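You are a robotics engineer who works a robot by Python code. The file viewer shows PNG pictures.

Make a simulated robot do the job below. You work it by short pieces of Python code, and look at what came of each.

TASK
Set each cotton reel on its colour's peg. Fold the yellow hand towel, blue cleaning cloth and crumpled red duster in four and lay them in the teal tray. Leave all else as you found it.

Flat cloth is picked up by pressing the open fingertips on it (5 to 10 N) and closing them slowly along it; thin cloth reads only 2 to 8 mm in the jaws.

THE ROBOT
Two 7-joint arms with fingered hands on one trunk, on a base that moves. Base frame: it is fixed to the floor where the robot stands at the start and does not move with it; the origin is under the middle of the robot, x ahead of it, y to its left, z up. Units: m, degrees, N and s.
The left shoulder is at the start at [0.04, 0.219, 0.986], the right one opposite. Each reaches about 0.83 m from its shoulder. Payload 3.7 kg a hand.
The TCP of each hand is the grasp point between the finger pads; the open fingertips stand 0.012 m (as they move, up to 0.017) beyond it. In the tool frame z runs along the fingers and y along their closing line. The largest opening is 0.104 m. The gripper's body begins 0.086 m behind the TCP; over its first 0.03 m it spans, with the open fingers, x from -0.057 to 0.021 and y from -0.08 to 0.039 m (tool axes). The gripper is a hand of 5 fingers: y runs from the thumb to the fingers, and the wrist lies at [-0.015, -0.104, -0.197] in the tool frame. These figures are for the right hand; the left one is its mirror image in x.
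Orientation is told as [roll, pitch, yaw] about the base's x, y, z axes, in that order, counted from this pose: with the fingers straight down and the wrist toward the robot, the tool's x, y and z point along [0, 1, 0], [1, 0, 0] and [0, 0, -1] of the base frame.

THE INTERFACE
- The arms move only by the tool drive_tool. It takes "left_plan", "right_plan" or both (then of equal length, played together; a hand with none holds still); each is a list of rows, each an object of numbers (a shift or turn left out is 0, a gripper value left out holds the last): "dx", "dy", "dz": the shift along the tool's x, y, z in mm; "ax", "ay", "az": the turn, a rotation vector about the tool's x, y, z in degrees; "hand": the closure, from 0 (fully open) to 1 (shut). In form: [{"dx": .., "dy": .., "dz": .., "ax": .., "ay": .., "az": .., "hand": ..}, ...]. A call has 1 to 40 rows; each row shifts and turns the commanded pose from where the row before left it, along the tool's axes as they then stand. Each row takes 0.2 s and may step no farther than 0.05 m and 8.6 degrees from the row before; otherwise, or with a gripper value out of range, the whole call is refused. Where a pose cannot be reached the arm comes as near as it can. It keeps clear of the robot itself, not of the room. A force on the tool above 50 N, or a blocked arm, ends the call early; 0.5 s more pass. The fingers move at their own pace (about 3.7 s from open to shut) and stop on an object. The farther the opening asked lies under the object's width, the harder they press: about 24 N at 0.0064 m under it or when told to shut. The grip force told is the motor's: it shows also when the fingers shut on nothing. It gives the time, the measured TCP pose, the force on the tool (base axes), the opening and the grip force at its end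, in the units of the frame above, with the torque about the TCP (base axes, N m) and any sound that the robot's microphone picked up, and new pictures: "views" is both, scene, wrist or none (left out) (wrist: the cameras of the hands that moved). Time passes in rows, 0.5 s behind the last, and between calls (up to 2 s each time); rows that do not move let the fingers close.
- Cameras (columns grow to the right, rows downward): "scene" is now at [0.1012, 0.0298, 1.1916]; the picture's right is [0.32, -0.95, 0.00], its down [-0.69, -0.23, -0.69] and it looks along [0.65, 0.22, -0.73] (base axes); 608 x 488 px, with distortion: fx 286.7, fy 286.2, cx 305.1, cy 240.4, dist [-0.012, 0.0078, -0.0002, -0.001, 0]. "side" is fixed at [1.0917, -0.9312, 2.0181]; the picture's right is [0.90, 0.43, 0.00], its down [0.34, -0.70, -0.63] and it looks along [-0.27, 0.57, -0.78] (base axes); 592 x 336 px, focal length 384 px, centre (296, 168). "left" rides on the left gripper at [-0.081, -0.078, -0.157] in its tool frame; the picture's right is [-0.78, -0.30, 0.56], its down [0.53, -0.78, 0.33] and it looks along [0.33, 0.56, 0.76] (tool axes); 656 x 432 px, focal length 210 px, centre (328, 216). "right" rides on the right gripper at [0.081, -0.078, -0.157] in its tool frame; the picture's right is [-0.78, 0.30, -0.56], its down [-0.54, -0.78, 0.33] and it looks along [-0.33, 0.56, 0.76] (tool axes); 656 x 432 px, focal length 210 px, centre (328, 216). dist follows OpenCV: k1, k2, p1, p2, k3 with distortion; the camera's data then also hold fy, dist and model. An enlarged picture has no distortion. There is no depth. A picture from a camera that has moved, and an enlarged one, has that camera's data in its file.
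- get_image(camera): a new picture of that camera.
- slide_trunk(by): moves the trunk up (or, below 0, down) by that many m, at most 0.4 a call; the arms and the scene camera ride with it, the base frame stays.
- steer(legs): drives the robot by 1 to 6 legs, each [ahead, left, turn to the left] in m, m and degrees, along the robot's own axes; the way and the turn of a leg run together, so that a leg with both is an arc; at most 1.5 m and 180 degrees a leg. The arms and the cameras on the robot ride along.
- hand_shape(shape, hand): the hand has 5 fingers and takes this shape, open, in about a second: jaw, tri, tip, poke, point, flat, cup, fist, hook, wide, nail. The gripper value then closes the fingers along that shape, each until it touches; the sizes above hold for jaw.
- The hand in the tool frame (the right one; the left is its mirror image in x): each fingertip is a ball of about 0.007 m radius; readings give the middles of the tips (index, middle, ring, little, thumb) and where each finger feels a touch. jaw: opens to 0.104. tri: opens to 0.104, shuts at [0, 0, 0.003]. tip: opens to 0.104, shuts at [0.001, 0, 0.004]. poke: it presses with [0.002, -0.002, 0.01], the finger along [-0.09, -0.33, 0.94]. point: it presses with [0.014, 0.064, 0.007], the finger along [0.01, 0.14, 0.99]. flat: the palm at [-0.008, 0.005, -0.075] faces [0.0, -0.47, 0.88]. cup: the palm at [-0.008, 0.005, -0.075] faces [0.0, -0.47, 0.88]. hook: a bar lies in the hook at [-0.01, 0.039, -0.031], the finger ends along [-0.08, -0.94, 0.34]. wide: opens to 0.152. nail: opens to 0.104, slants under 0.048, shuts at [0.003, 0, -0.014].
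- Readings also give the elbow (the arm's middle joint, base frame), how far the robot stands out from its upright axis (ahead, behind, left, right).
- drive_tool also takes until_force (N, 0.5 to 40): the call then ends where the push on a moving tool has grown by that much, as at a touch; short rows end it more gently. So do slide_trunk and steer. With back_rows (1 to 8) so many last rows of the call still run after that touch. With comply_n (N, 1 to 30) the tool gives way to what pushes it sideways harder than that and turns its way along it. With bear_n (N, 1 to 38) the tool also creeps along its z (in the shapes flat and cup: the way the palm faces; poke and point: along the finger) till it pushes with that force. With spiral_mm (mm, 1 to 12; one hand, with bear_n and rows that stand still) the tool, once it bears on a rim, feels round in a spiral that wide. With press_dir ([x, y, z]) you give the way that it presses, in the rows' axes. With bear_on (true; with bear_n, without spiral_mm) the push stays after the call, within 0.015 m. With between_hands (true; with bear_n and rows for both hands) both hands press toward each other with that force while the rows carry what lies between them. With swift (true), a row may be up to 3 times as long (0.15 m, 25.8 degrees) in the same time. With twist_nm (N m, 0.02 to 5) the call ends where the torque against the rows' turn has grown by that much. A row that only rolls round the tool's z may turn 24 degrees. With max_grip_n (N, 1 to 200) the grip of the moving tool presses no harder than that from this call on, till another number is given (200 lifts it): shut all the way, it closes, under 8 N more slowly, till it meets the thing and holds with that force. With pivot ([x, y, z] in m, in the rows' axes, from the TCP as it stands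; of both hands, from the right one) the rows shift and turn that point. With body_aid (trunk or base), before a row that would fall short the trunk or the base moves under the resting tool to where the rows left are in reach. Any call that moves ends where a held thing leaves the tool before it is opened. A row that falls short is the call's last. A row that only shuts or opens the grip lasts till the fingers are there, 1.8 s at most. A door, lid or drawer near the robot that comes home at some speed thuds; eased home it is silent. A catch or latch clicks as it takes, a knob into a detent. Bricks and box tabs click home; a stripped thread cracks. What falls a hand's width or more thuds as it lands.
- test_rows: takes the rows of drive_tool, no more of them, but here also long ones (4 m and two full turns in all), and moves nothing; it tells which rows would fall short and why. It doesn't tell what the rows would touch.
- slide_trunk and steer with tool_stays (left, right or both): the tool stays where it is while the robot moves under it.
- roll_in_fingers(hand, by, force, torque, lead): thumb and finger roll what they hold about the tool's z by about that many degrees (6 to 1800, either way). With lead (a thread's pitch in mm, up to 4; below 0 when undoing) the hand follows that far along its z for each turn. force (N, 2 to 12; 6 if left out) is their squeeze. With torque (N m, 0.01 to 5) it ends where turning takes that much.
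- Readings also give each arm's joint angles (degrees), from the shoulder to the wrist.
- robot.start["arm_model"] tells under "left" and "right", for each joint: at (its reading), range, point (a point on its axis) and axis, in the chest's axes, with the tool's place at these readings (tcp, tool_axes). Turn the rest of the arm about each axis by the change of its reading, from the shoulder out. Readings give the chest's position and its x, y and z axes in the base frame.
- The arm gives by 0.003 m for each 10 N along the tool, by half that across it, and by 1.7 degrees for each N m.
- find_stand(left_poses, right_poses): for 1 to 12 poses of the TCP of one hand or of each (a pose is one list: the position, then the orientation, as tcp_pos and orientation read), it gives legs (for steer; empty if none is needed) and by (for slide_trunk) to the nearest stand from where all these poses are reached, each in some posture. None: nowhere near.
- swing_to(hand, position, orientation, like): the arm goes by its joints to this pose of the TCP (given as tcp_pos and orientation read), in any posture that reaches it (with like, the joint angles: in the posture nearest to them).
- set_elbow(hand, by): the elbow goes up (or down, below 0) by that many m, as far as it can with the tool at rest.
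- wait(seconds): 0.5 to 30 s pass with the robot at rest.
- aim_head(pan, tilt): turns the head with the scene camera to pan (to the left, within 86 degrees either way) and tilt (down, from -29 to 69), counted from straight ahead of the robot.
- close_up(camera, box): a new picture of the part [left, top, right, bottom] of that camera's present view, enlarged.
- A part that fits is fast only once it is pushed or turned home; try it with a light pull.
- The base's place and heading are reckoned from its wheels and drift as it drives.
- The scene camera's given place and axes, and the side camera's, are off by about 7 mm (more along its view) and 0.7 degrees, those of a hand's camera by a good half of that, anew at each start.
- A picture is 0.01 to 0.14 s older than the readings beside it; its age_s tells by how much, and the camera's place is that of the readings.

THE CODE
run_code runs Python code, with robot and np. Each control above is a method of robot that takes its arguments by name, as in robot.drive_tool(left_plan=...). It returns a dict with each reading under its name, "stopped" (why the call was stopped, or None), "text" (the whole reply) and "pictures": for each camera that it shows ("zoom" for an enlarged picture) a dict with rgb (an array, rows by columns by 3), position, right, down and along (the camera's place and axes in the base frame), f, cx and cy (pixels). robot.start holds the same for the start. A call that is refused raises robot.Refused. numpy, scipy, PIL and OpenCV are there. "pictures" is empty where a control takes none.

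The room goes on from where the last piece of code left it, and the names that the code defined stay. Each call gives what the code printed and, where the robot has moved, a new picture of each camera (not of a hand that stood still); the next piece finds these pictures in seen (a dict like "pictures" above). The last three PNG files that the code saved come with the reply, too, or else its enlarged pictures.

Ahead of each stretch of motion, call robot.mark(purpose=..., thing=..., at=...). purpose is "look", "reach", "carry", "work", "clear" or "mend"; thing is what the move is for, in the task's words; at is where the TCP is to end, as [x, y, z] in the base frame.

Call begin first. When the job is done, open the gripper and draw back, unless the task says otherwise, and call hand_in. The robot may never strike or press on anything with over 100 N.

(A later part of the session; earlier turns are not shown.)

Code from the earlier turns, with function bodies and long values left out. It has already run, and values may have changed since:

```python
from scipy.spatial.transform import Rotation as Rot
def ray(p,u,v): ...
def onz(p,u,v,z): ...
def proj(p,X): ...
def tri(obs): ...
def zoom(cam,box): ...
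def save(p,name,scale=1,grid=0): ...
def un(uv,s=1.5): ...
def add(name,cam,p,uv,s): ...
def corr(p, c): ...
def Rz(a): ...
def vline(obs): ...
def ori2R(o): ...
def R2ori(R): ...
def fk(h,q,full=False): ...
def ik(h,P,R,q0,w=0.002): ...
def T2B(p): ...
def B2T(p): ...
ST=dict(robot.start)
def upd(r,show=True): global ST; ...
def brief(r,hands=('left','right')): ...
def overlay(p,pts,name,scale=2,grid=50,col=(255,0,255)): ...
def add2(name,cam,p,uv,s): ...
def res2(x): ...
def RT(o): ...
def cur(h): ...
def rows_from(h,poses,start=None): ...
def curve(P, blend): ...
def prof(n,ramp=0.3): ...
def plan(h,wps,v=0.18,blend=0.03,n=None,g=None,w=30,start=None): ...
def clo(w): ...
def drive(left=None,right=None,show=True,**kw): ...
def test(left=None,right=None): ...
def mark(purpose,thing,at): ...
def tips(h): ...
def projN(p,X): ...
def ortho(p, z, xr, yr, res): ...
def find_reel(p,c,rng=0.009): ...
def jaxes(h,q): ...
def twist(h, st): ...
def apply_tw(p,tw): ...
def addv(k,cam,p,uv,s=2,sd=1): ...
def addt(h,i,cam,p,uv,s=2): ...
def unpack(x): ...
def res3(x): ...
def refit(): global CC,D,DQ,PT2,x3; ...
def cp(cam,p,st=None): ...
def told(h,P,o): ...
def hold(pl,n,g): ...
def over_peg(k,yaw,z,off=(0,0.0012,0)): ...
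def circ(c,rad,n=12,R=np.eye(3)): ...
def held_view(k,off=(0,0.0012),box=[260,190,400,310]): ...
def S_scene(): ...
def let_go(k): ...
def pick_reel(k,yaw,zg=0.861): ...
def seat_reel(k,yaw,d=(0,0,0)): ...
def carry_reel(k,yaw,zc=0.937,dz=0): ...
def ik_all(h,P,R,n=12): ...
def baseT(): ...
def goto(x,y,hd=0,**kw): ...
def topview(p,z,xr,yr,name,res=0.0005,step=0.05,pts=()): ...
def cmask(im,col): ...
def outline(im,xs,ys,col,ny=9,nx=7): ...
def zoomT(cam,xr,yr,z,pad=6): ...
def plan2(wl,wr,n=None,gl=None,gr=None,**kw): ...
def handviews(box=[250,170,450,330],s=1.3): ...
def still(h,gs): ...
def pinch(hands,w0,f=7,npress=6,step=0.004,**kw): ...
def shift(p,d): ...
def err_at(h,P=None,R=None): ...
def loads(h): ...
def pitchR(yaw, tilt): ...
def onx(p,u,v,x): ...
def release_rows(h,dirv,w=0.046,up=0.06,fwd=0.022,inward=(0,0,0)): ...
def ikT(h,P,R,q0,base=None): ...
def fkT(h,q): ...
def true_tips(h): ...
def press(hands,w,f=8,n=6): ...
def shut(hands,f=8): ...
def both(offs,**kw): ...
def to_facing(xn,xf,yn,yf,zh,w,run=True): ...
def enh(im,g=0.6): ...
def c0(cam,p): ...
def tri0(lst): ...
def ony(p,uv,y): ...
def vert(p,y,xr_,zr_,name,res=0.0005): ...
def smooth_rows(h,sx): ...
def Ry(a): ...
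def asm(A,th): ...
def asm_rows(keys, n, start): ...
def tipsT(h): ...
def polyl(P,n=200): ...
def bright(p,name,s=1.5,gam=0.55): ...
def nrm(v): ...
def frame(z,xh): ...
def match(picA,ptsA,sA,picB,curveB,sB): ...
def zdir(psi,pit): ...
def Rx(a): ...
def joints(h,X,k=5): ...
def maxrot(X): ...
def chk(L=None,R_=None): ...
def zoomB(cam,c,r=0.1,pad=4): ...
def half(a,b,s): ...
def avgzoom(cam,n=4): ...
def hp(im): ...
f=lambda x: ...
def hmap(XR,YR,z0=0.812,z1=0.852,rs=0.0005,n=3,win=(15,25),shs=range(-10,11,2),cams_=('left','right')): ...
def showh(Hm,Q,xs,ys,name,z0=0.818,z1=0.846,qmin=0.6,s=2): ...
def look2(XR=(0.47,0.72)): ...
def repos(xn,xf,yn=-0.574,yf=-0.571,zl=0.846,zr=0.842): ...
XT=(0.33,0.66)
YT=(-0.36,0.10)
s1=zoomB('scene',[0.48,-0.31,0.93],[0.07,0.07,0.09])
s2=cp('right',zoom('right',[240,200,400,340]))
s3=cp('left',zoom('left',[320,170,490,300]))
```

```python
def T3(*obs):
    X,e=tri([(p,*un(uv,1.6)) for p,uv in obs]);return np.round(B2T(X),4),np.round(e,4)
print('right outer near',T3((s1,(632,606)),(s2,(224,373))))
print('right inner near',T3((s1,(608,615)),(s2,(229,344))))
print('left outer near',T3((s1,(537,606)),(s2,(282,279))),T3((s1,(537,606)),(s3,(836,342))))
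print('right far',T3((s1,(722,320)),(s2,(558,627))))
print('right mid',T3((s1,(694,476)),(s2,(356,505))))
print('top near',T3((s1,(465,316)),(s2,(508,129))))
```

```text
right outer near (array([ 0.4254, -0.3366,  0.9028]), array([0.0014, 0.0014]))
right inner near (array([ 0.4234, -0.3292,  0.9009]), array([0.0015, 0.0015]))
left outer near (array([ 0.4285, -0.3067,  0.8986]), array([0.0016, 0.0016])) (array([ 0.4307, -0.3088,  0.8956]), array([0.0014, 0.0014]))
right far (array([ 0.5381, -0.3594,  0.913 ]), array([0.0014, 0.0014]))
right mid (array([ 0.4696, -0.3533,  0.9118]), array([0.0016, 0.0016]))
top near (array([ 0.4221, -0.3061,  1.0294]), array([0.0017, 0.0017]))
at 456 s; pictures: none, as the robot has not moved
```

```python
path=[(-0.311,0.966),(-0.285,0.954),(-0.243,0.940),(-0.160,0.867),(-0.138,0.849)]
pLt=cur('left')[0]+err_at('left')[0];pRt=cur('right')[0]+err_at('right')[0]
dx=pLt[0]-pRt[0];xs_=[0.430,0.423,0.421,0.421,0.421]
wl=[(told('left',[x+dx,y+0.001,z],-90),-90) for x,(y,z) in zip(xs_,path)]
wr=[(told('right',[x,y-0.001,z],90),90) for x,(y,z) in zip(xs_,path)]
L,R_=plan2(wl,wr,v=0.11,blend=0.03)
if chk(L,R_):
    mark('carry','crumpled red duster',wr[-1][0])
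    r=drive(L,R_)
    bright(zoomB('scene',[0.465,-0.19,0.845],[0.1,0.1,0.03]),'a.png',1.6,0.7)
    topview(cp('right',robot.get_image(camera='right')['pictures']['right']),0.83,XT,YT,'b.png')
    topview(cp('left',robot.get_image(camera='left')['pictures']['left']),0.83,XT,YT,'c.png')
```

```text
16 [np.float64(0.1), np.float64(0.1)] ['every row is in reach']
t 459.8 stopped None base [0.2817, -0.2888, 43.5] chest [0.2795, -0.2842, 1.1312]
  left T [ 0.5128 -0.1402  0.8535] ori [ -0.1   0.1 -89.9] F [-0.5, -0.1, 0.2] w 0.0 g 24.3 q [52.4, 43.0, -39.1, 75.2, 92.6, -91.1, -69.2]
  right T [ 0.4192 -0.1345  0.8502] ori [-0.1 -0.1 89.9] F [-0.2, 0.0, 0.7] w 0.0 g 24.1 q [80.6, -14.8, -93.9, 60.7, 93.6, -48.3, -18.4]
at 460 s; pictures: scene, right, left, side, a.png, b.png, c.png
```

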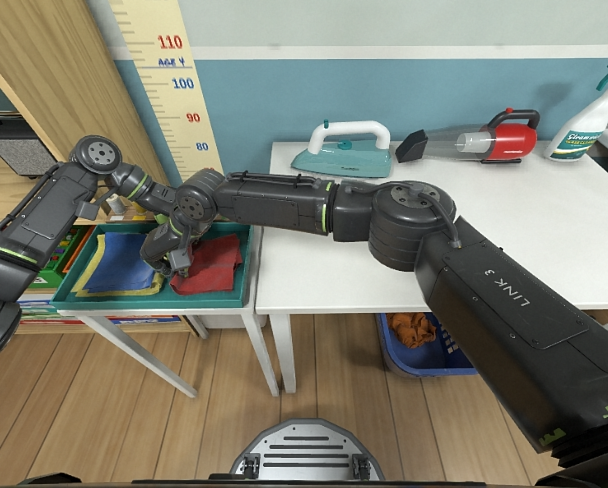

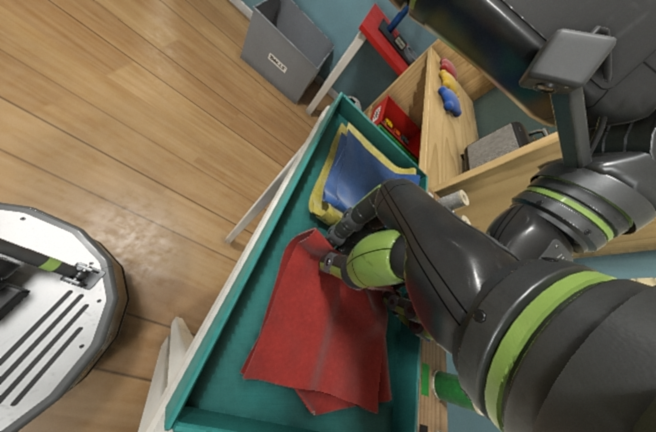

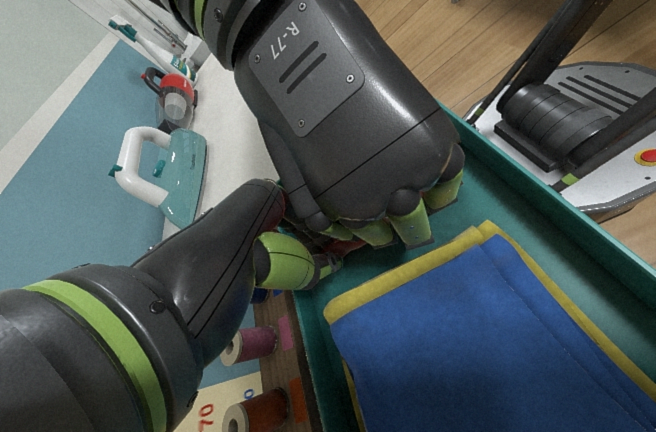

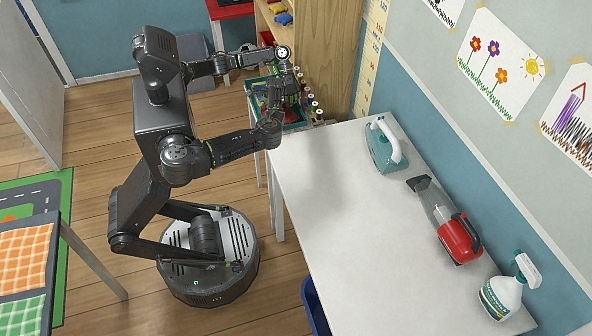

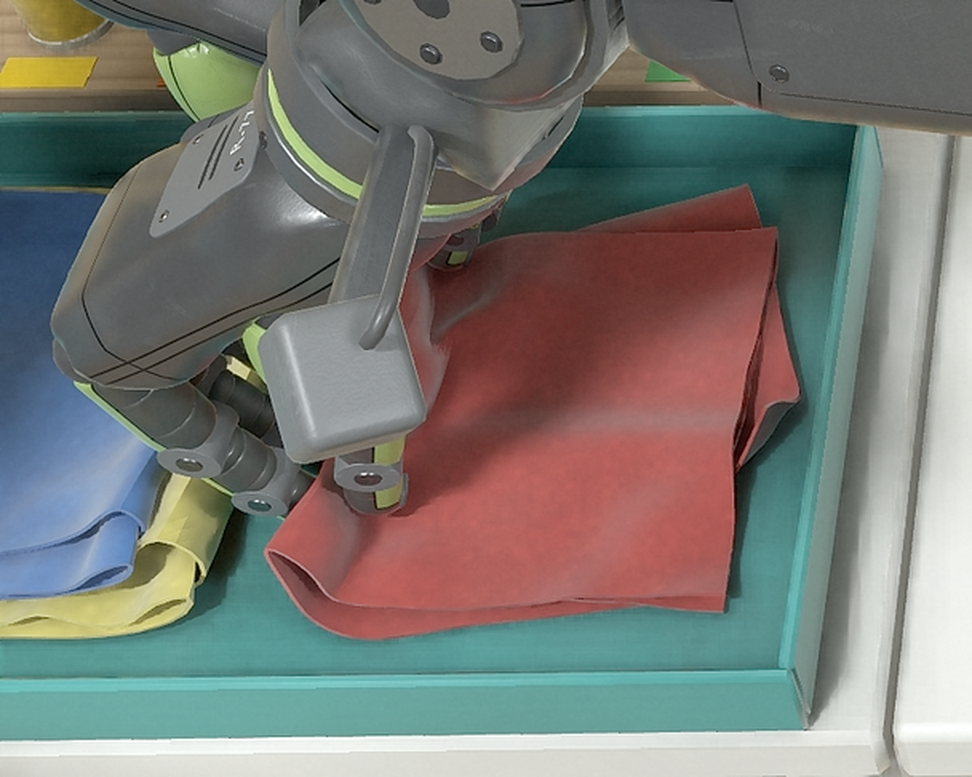

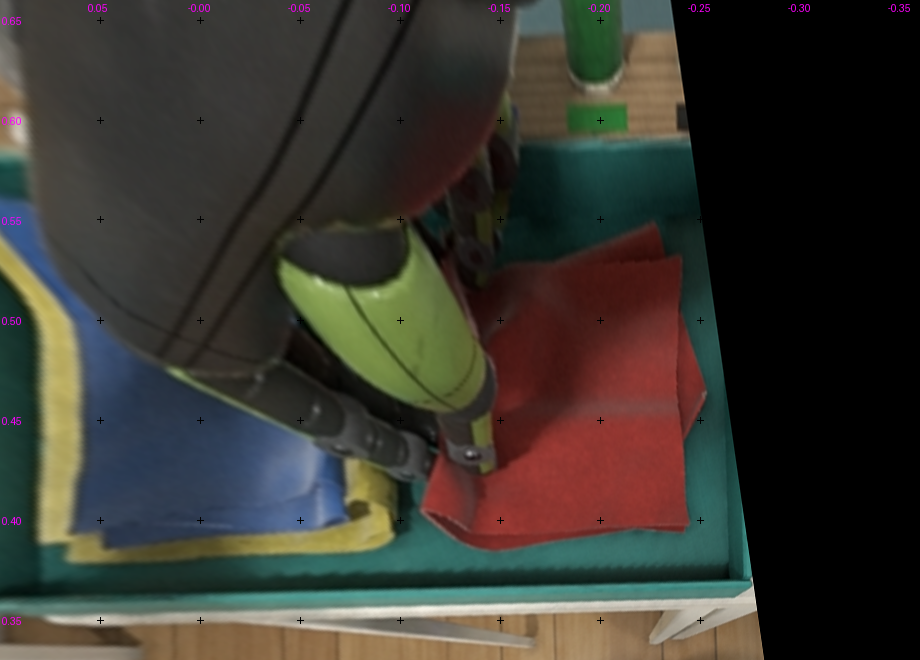

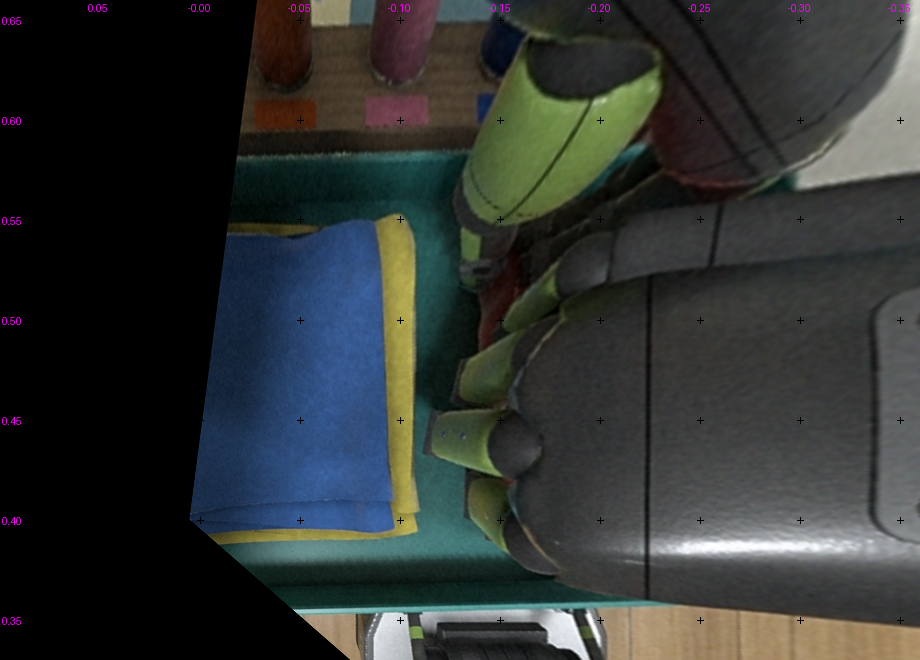

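```python
def rel2(h):
    p,R=cur(h);seq=[(0.001,0,0.026),(0.003,0,0.026),(0.006,0.001,0.026),(0.009,0.003,0.026),(0.012,0.008,0.026),(0.014,0.017,0.026),(0.015,0.032,0.03),(0.014,0.052,0.036),(0.010,0.074,0.046),(0.005,0.092,0.046),(0.002,0.100,0.046)]
    return [(p+[0,a,b],R,clo(w)) for a,b,w in seq]
L,R_=rel2('left'),rel2('right')
if chk(L,R_):
    mark('clear','crumpled red duster',R_[-1][0])
    r=drive(L,R_)
    bright(zoomB('scene',[0.465,-0.19,0.835],[0.09,0.09,0.02]),'a.png',1.6,0.7)
    topview(zoomT('right',(0.36,0.57),(-0.28,-0.09),0.83),0.83,(0.35,0.58),(-0.30,-0.05),'b.png',res=0.0003)
    topview(cp('left',robot.get_image(camera='left')['pictures']['left']),0.83,XT,YT,'c.png')
```

```text
11 [np.float64(0.0), np.float64(0.0)] ['every row is in reach']
t 463.1 stopped None base [0.2817, -0.2888, 43.5] chest [0.2797, -0.2844, 1.132]
  left T [ 0.5127 -0.1385  0.9537] ori [ -0.1   0.3 -90. ] F [-0.3, 0.1, -0.1] w 0.0442 g 0.0 q [62.5, 43.2, -36.8, 77.2, 95.8, -100.6, -61.1]
  right T [ 0.4192 -0.1327  0.9503] ori [-0.1 -0.1 89.9] F [0.1, -0.2, 0.0] w 0.0439 g 0.2 q [90.5, -14.6, -87.1, 62.6, 98.1, -56.4, -15.3]
at 463 s; pictures: scene, right, left, side, a.png, b.png, c.png
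```

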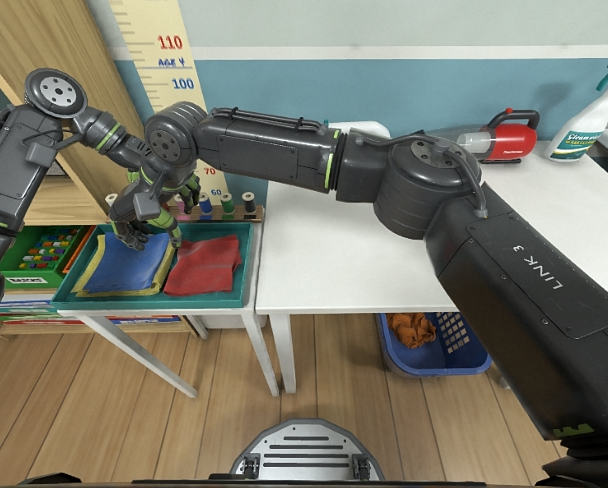

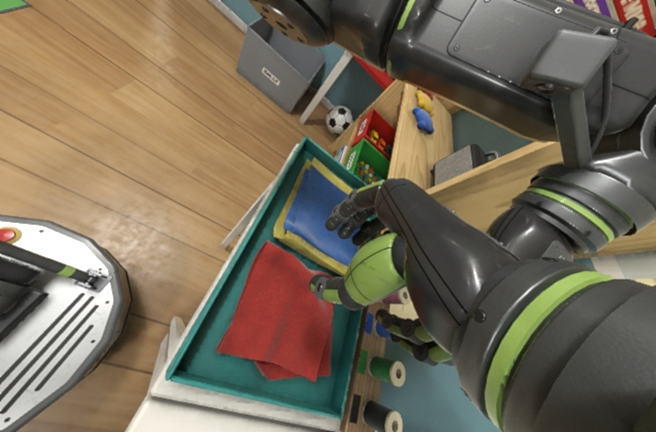

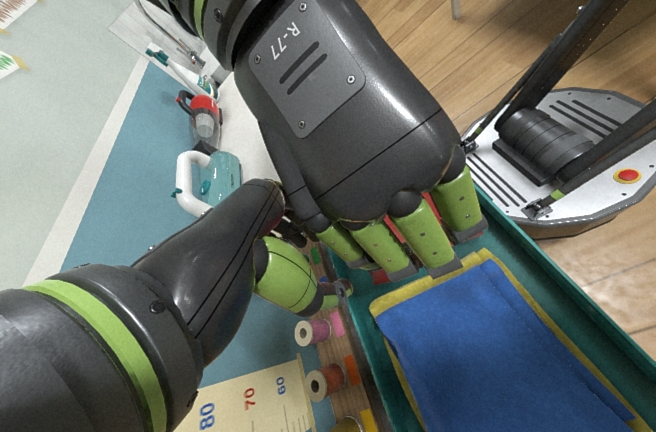

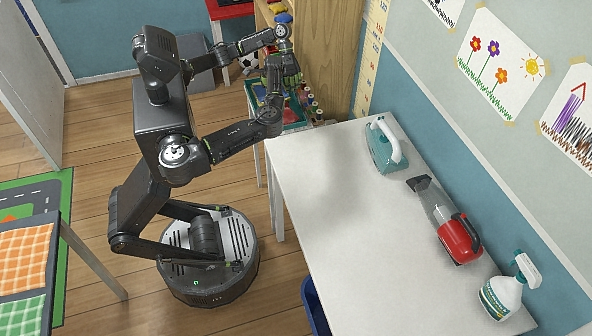

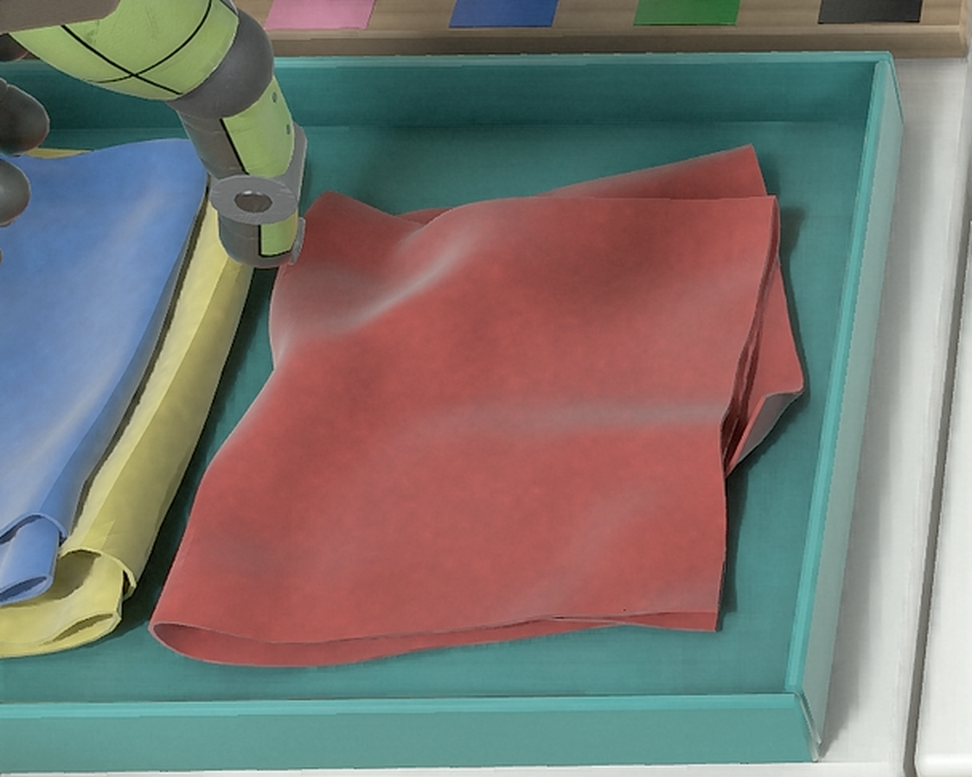

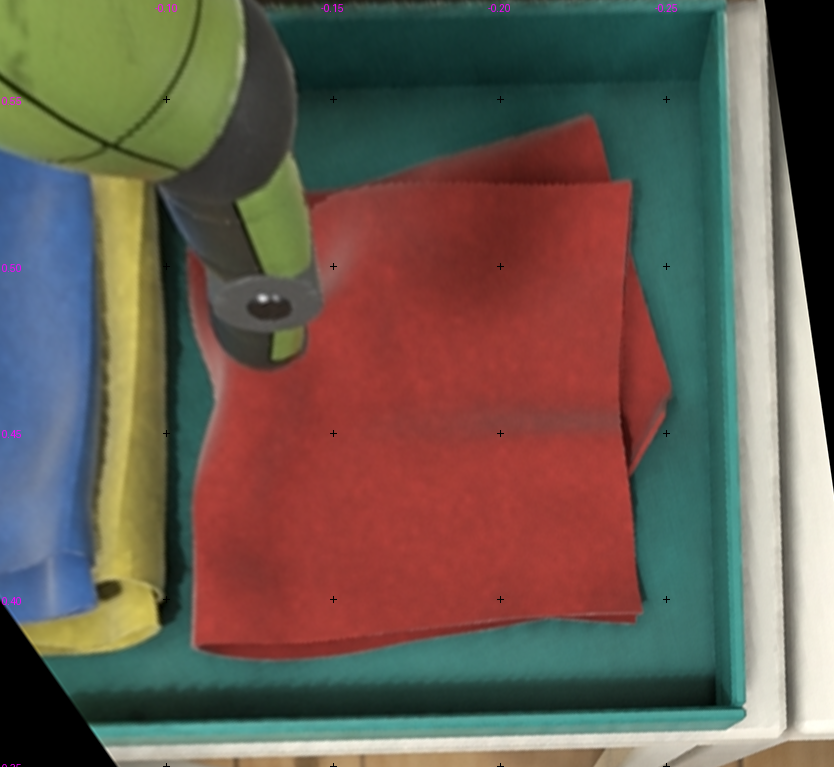

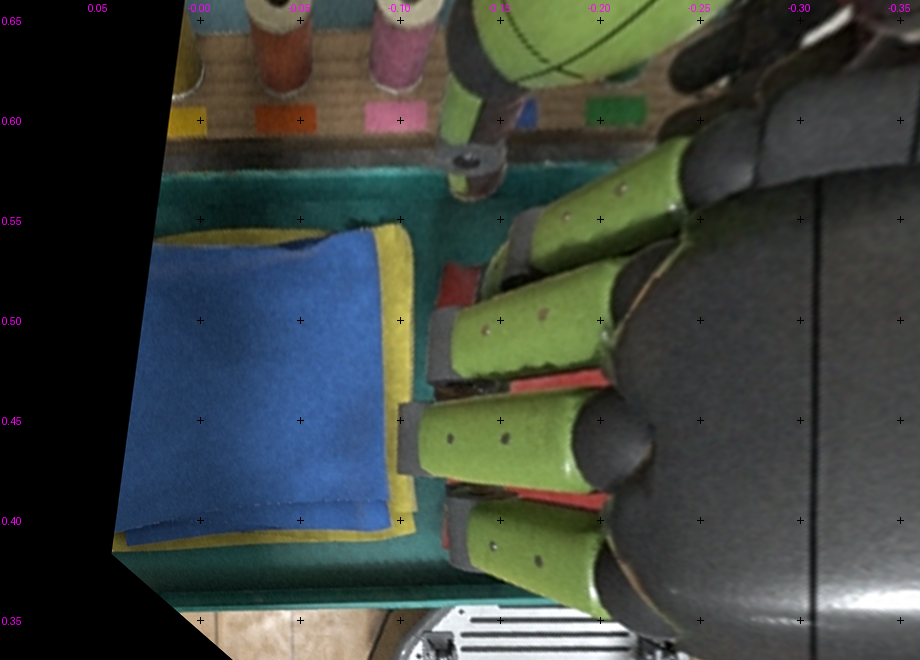

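```python
c_=[0.44,-0.24,0.833]
s1=zoomB('scene',c_,[0.05,0.025,0.012]);s2=zoomB('right',c_,[0.055,0.025,0.012]);s4=zoomB('side',[0.46,-0.19,0.835],[0.09,0.08,0.015])
bright(s1,'a.png',1.6,0.6);bright(s2,'b.png',1.6,0.6);bright(s4,'c.png',1.6,0.6)
```

```text
at 463 s; pictures: a.png, b.png, c.png
```

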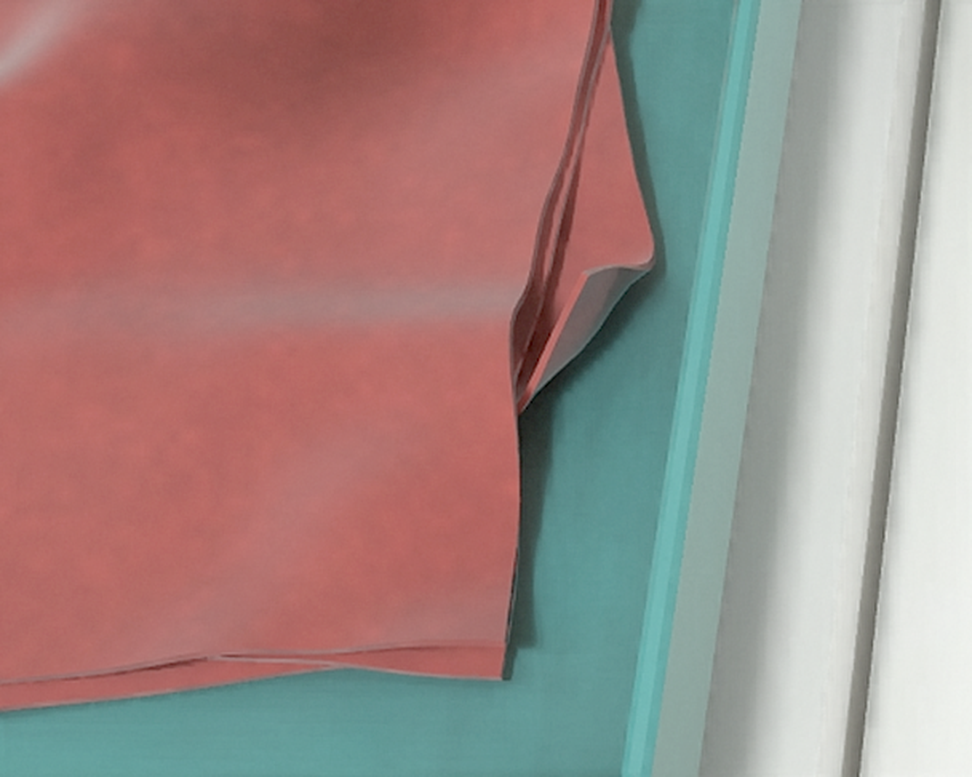

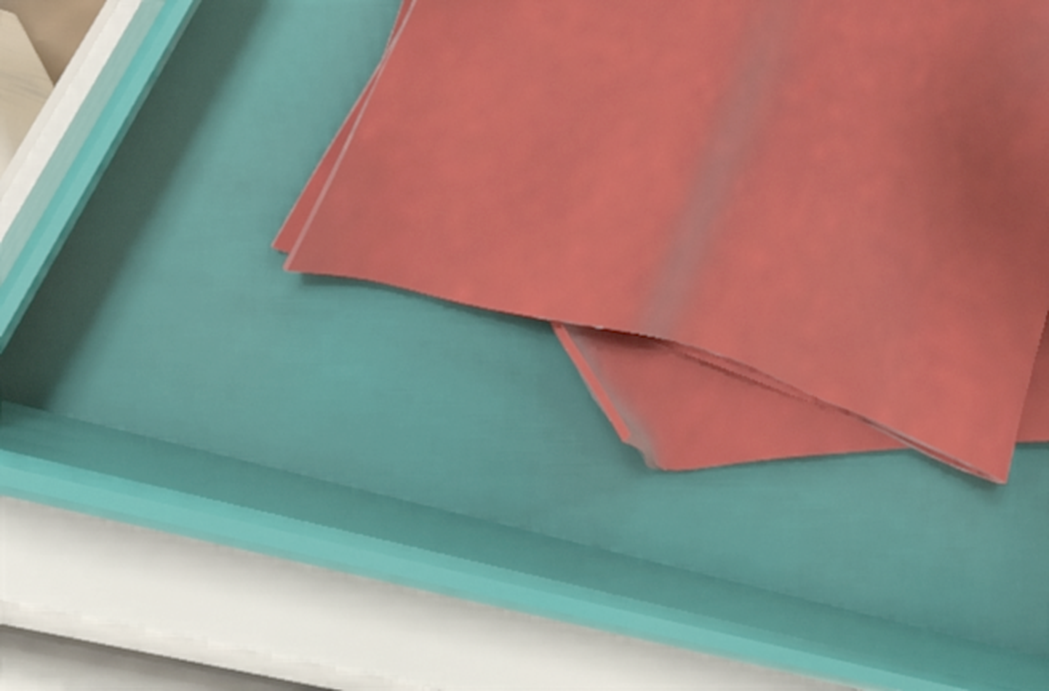

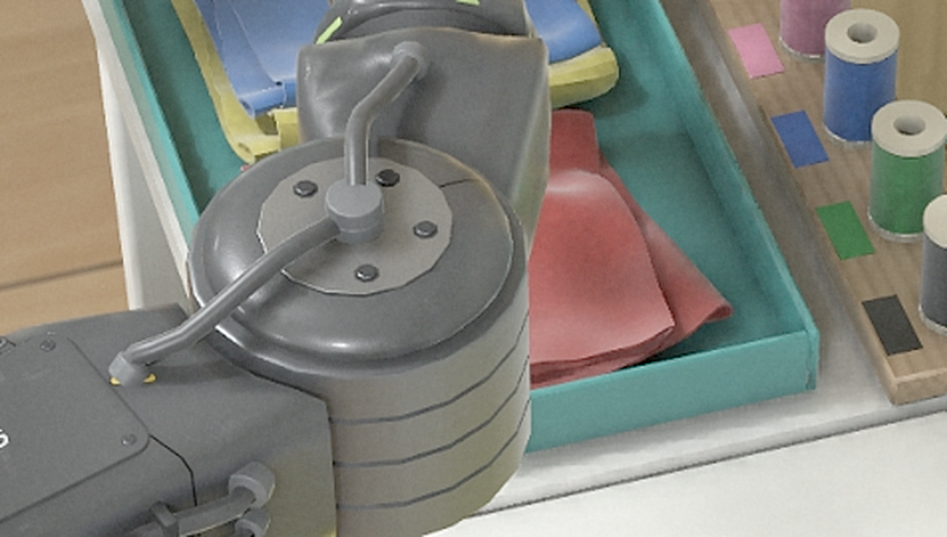

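```python
print('c3 tip',T3((s1,(585,272)),(s2,(624,440))))
print('c3 bend',T3((s1,(655,260)),(s2,(662,470))))
print('c1',T3((s1,(506,641)),(s2,(285,268))))
print('c2',T3((s1,(503,679)),(s2,(272,246))))
s5=zoomB('scene',[0.465,-0.19,0.835],[0.09,0.09,0.02]);s6=zoomB('right',[0.465,-0.19,0.835],[0.09,0.07,0.012])
bright(s5,'a.png',1.6,0.7);bright(s6,'b.png',1.6,0.7)
s7=zoomB('scene',[0.45,-0.02,0.84],[0.09,0.1,0.02]);bright(s7,'c.png',1.6,0.7)
```

```text
c3 tip (array([ 0.4527, -0.2491,  0.8406]), array([0.0015, 0.0015]))
c3 bend (array([ 0.4696, -0.2534,  0.8199]), array([0.0013, 0.0013]))
c1 (array([ 0.3982, -0.244 ,  0.8286]), array([0.0019, 0.0019]))
c2 (array([ 0.3964, -0.2426,  0.8214]), array([0.0017, 0.0017]))
at 463 s; pictures: a.png, b.png, c.png
```

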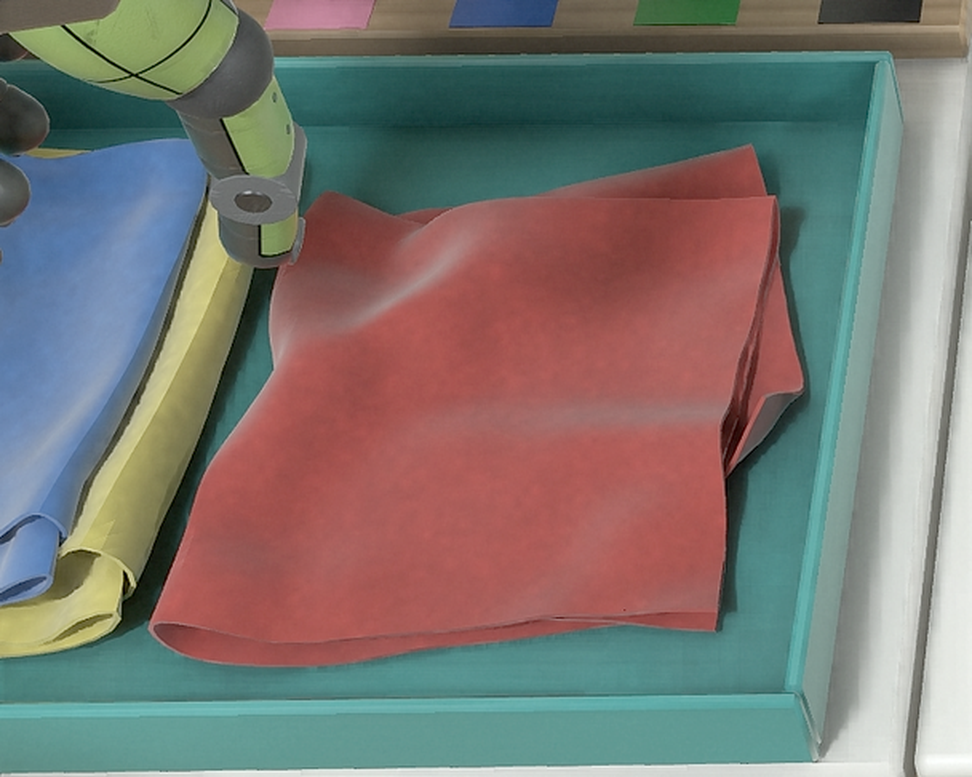

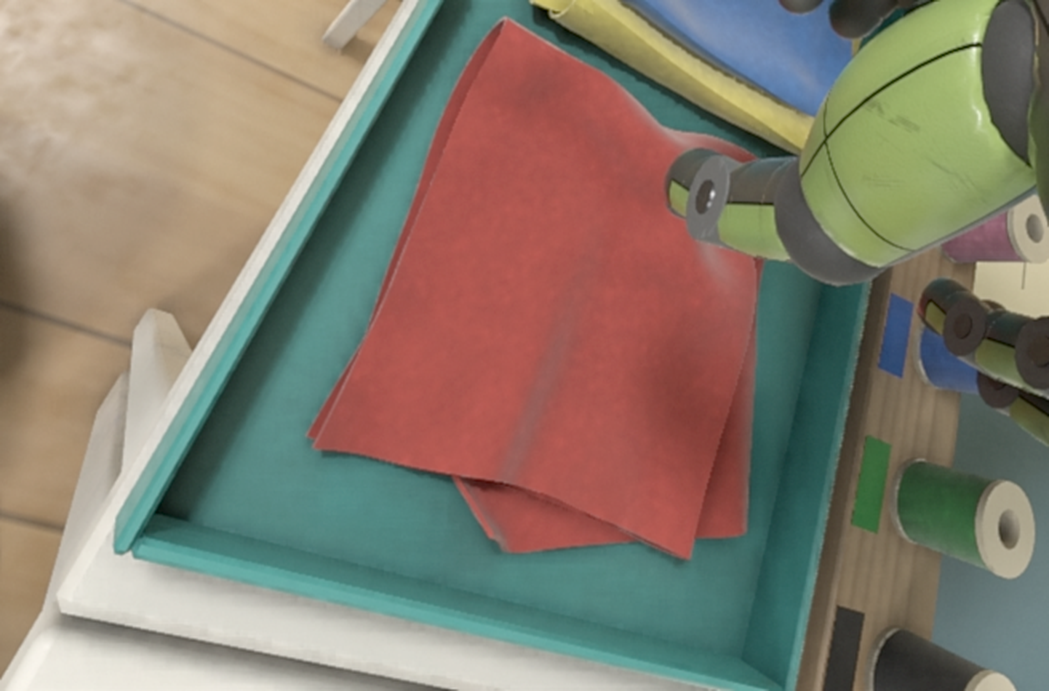

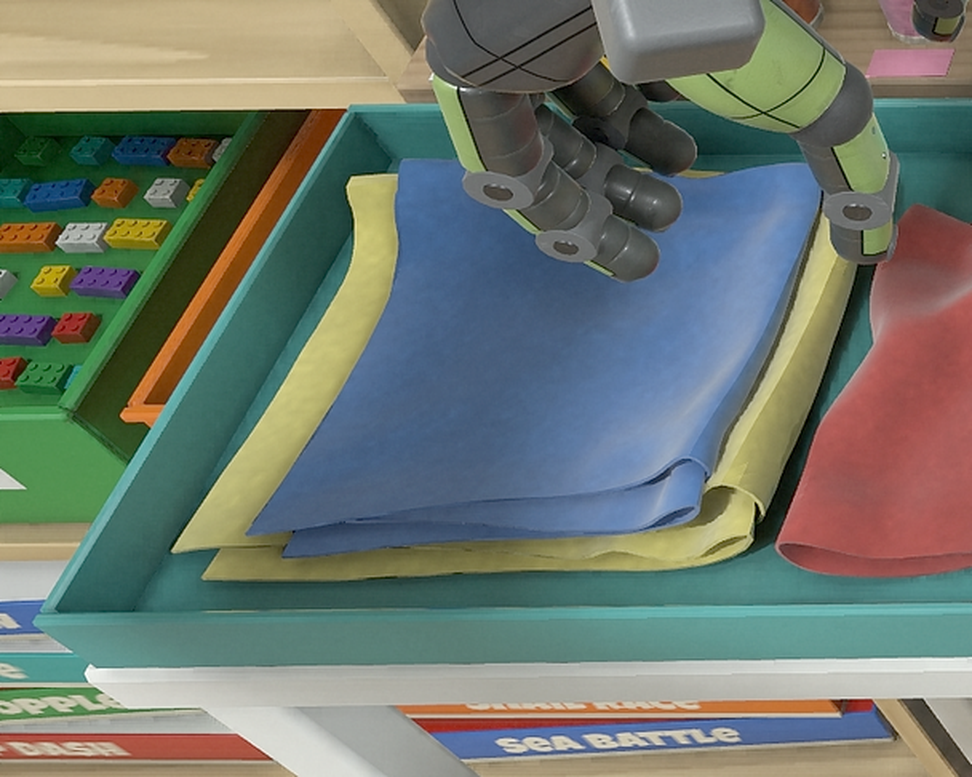

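```python
TH0=np.array([0.407,-0.219]);IX0=np.array([0.473,-0.2465])
d_=IX0-TH0;yaw0=np.degrees(np.arctan2(d_[1],d_[0]));D0=np.linalg.norm(d_);mid=(TH0+IX0)/2
print(yaw0,D0,mid)
w0=D0-0.015
GL=told('left',[mid[0],mid[1],0.868],yaw0)
n=19
R_=plan('right',[([0.405,-0.33,0.985],75),([0.42,-0.60,1.0],30)],n=n,g=clo(0.08),w=38,v=0.2,blend=0.08)
pL,RL=cur('left')
L=[(pL,RL,clo(w0))]*4+plan('left',[([0.485,-0.19,0.945],-60),(GL+[0,0,0.03],yaw0-3),(GL,yaw0)],n=n-4,g=clo(w0),w=36,v=0.12,blend=0.03)
chk(L,R_)
print(np.round([np.linalg.norm(a[0]-b[0]) for a,b in zip(L,R_)],3))
print(np.round([b[0][1] for b in R_],3))
```

```text
-22.619864948040423 0.07150000000000001 [ 0.44   -0.2328]
19 [np.float64(6.6), np.float64(6.2)] ['every row is in reach']
[0.094 0.096 0.101 0.112 0.128 0.147 0.165 0.181 0.196 0.213 0.232 0.254 0.277 0.302 0.327 0.347 0.364 0.378 0.386]
[-0.139 -0.152 -0.169 -0.193 -0.222 -0.254 -0.286 -0.318 -0.35  -0.381 -0.413 -0.445 -0.477 -0.51  -0.539 -0.563 -0.581 -0.593 -0.6  ]
at 463 s; pictures: scene, side
```

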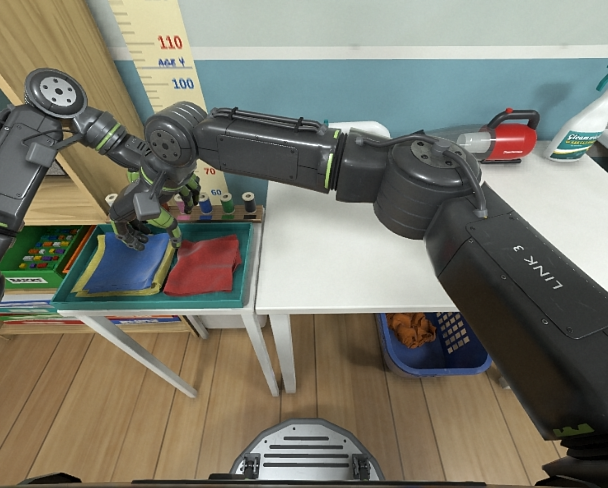

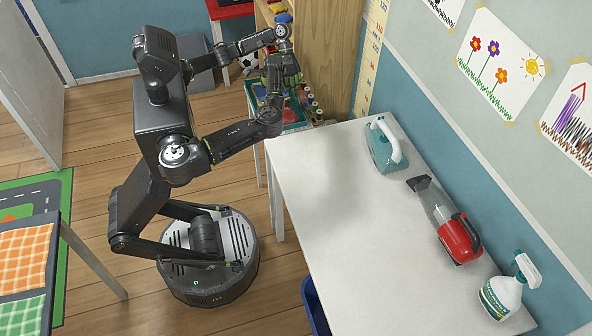

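```python
mark('mend','crumpled red duster',GL)
r=robot.hand_shape(shape='tip',hand='left');upd(r,False)
r=drive(L,R_)
tp=tipsT('left');print(np.round(tp,4));print(ST['left_fingertips'])
XZ=(0.36,0.57);YZ=(-0.30,-0.09)
topview(zoomT('left',XZ,YZ,0.825),0.824,XZ,YZ,'a.png',res=0.00025,step=0.02,pts=[tp[0],tp[4]])
bright(zoomB('left',[0.44,-0.235,0.84],[0.06,0.035,0.025]),'b.png',1.5,0.7)
bright(zoomB('scene',[0.45,-0.22,0.85],[0.07,0.06,0.03]),'c.png',1.5,0.7)
```

```text
t 469.1 stopped None base [0.2817, -0.2888, 43.5] chest [0.2807, -0.2875, 1.1329]
  left T [ 0.4391 -0.237   0.8738] ori [ -0.1   0.1 -22.8] F [-0.1, -0.3, 0.0] w 0.0551 g 0.0 q [39.2, 48.8, -42.6, 126.9, 45.3, -81.0, 34.9]
  right T [ 0.4197 -0.6006  1.0002] ori [ 0.3  0.1 30.3] F [-0.1, 0.0, 0.1] w 0.0809 g 0.1 q [102.4, 68.9, -89.8, 128.5, 81.7, -64.5, 33.3]
[[ 0.4725 -0.2478  0.8654]
 [ 0.4402 -0.224   0.9163]
 [ 0.4434 -0.2076  0.9239]
 [ 0.447  -0.1963  0.9311]
 [ 0.4066 -0.2199  0.8662]]
[[-0.0002, 0.0351, 0.0039], [0.0091, -0.0039, -0.047], [0.0255, -0.0073, -0.0546], [0.0373, -0.0084, -0.0618], [0.0, -0.0364, 0.0032]]
at 469 s; pictures: scene, right, left, side, a.png, b.png, c.png
```

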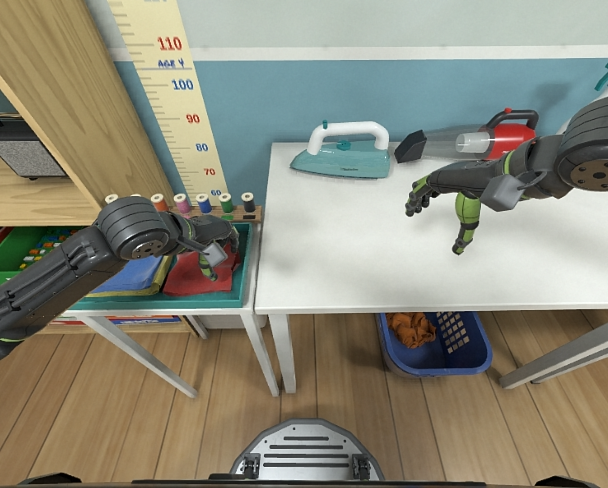

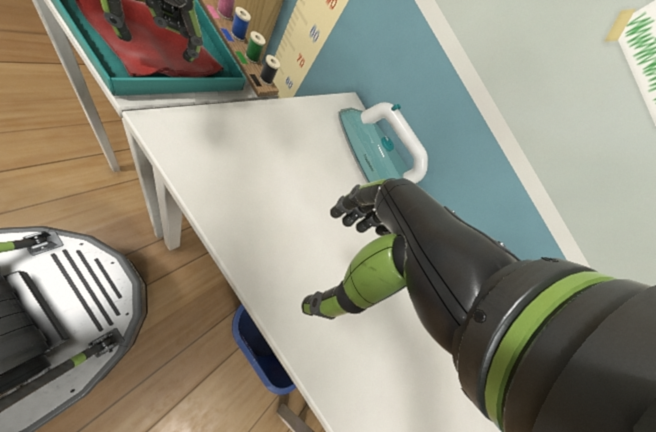

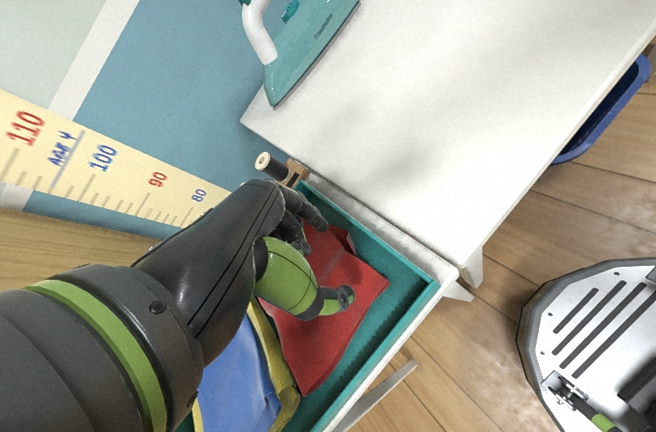

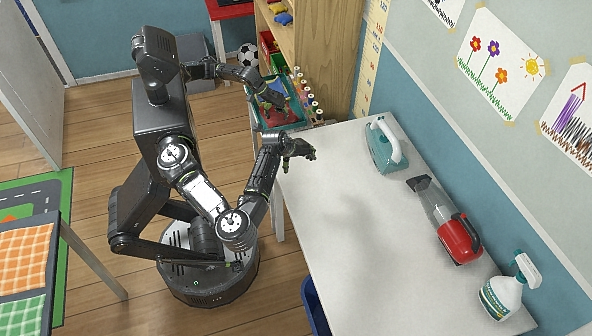

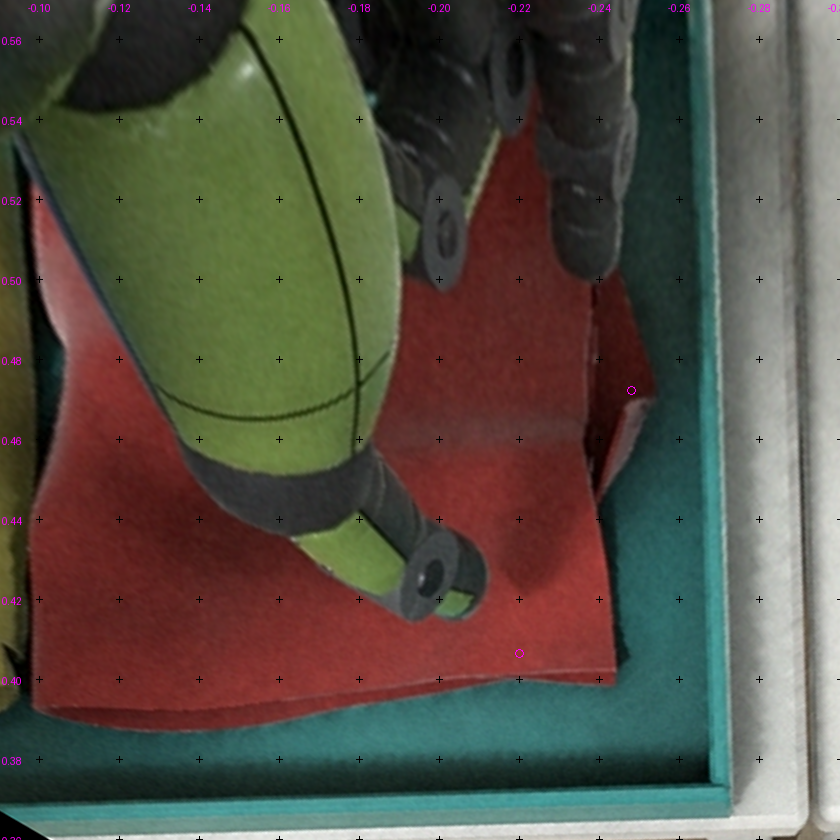

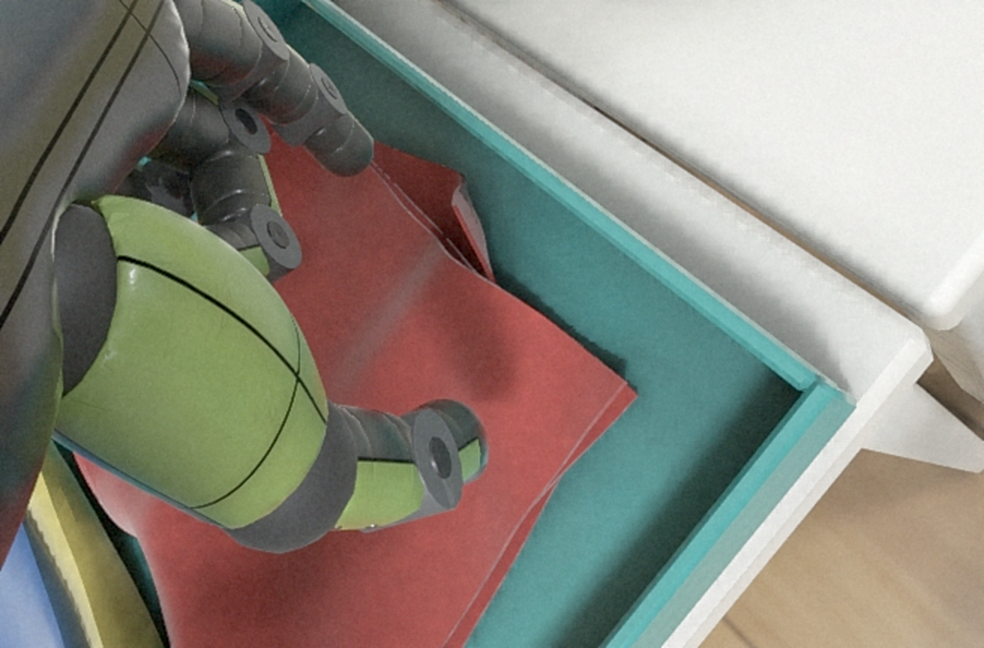

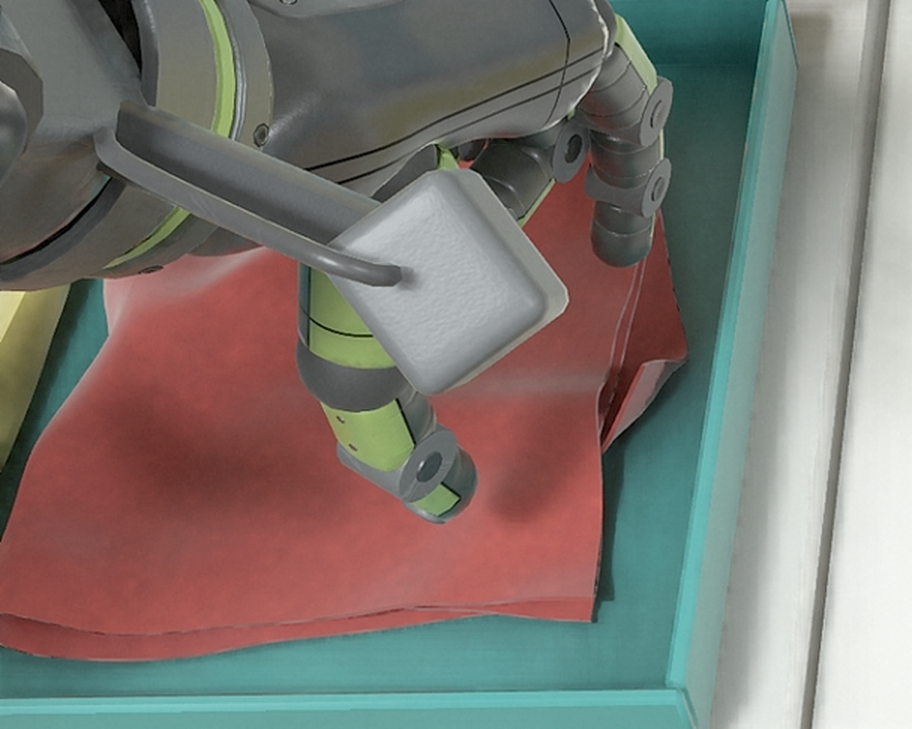

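```python
pL,RL=cur('left');g=clo(w0)
R2=RL@Rot.from_rotvec([np.radians(1.8),0,0]).as_matrix()
L=plan('left',[(pL+[0.002,0,-0.028],R2)],n=4,g=g)
r=drive(L)
r=drive([(cur('left')[0],R2,g)]*5,bear_n=5,bear_on=True);loads('left')
def look3():
    tp=tipsT('left');print(np.round([tp[0],tp[4]],4))
    topview(zoomT('left',XZ,YZ,0.825),0.824,XZ,YZ,'a.png',res=0.00025,step=0.02,pts=[tp[0],tp[4]])
    bright(zoomB('right',[0.46,-0.21,0.84],[0.085,0.05,0.025]),'b.png',1.5,0.7)
    bright(zoomB('scene',[0.46,-0.20,0.84],[0.09,0.07,0.02]),'c.png',1.6,0.7)
look3()
```

```text
t 470.4 stopped None base [0.2817, -0.2888, 43.5] chest [0.2807, -0.2876, 1.1329]
  left T [ 0.4421 -0.2365  0.8454] ori [ -0.1   1.4 -22.8] F [-0.3, -0.1, 0.3] w 0.0551 g 0.1 q [36.8, 48.0, -44.3, 124.0, 42.8, -78.2, 33.7]
t 471.7 stopped None base [0.2817, -0.2888, 43.5] chest [0.2806, -0.288, 1.133]
  left T [ 0.4425 -0.2368  0.8409] ori [ -0.1   1.9 -22.8] F [-0.6, -0.3, 5.6] w 0.0554 g 0.0 q [36.7, 47.7, -44.6, 123.3, 42.8, -78.1, 33.3]
left F(T) [-0.6127  0.1523  2.87  ] F now [-0.6422  0.1939  5.6   ] M tool [-0.2048 -0.0232  0.0111] tips [[-0.0002, 0.0351, 0.0039], [0.0091, -0.0039, -0.047], [0.0255, -0.0073, -0.0546], [0.0373, -0.0084, -0.0618], [0.0, -0.0364, 0.0032]]
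[[ 0.4757 -0.2473  0.8313]
 [ 0.4099 -0.2195  0.8344]]
at 472 s; pictures: scene, left, side, a.png, b.png, c.png
```

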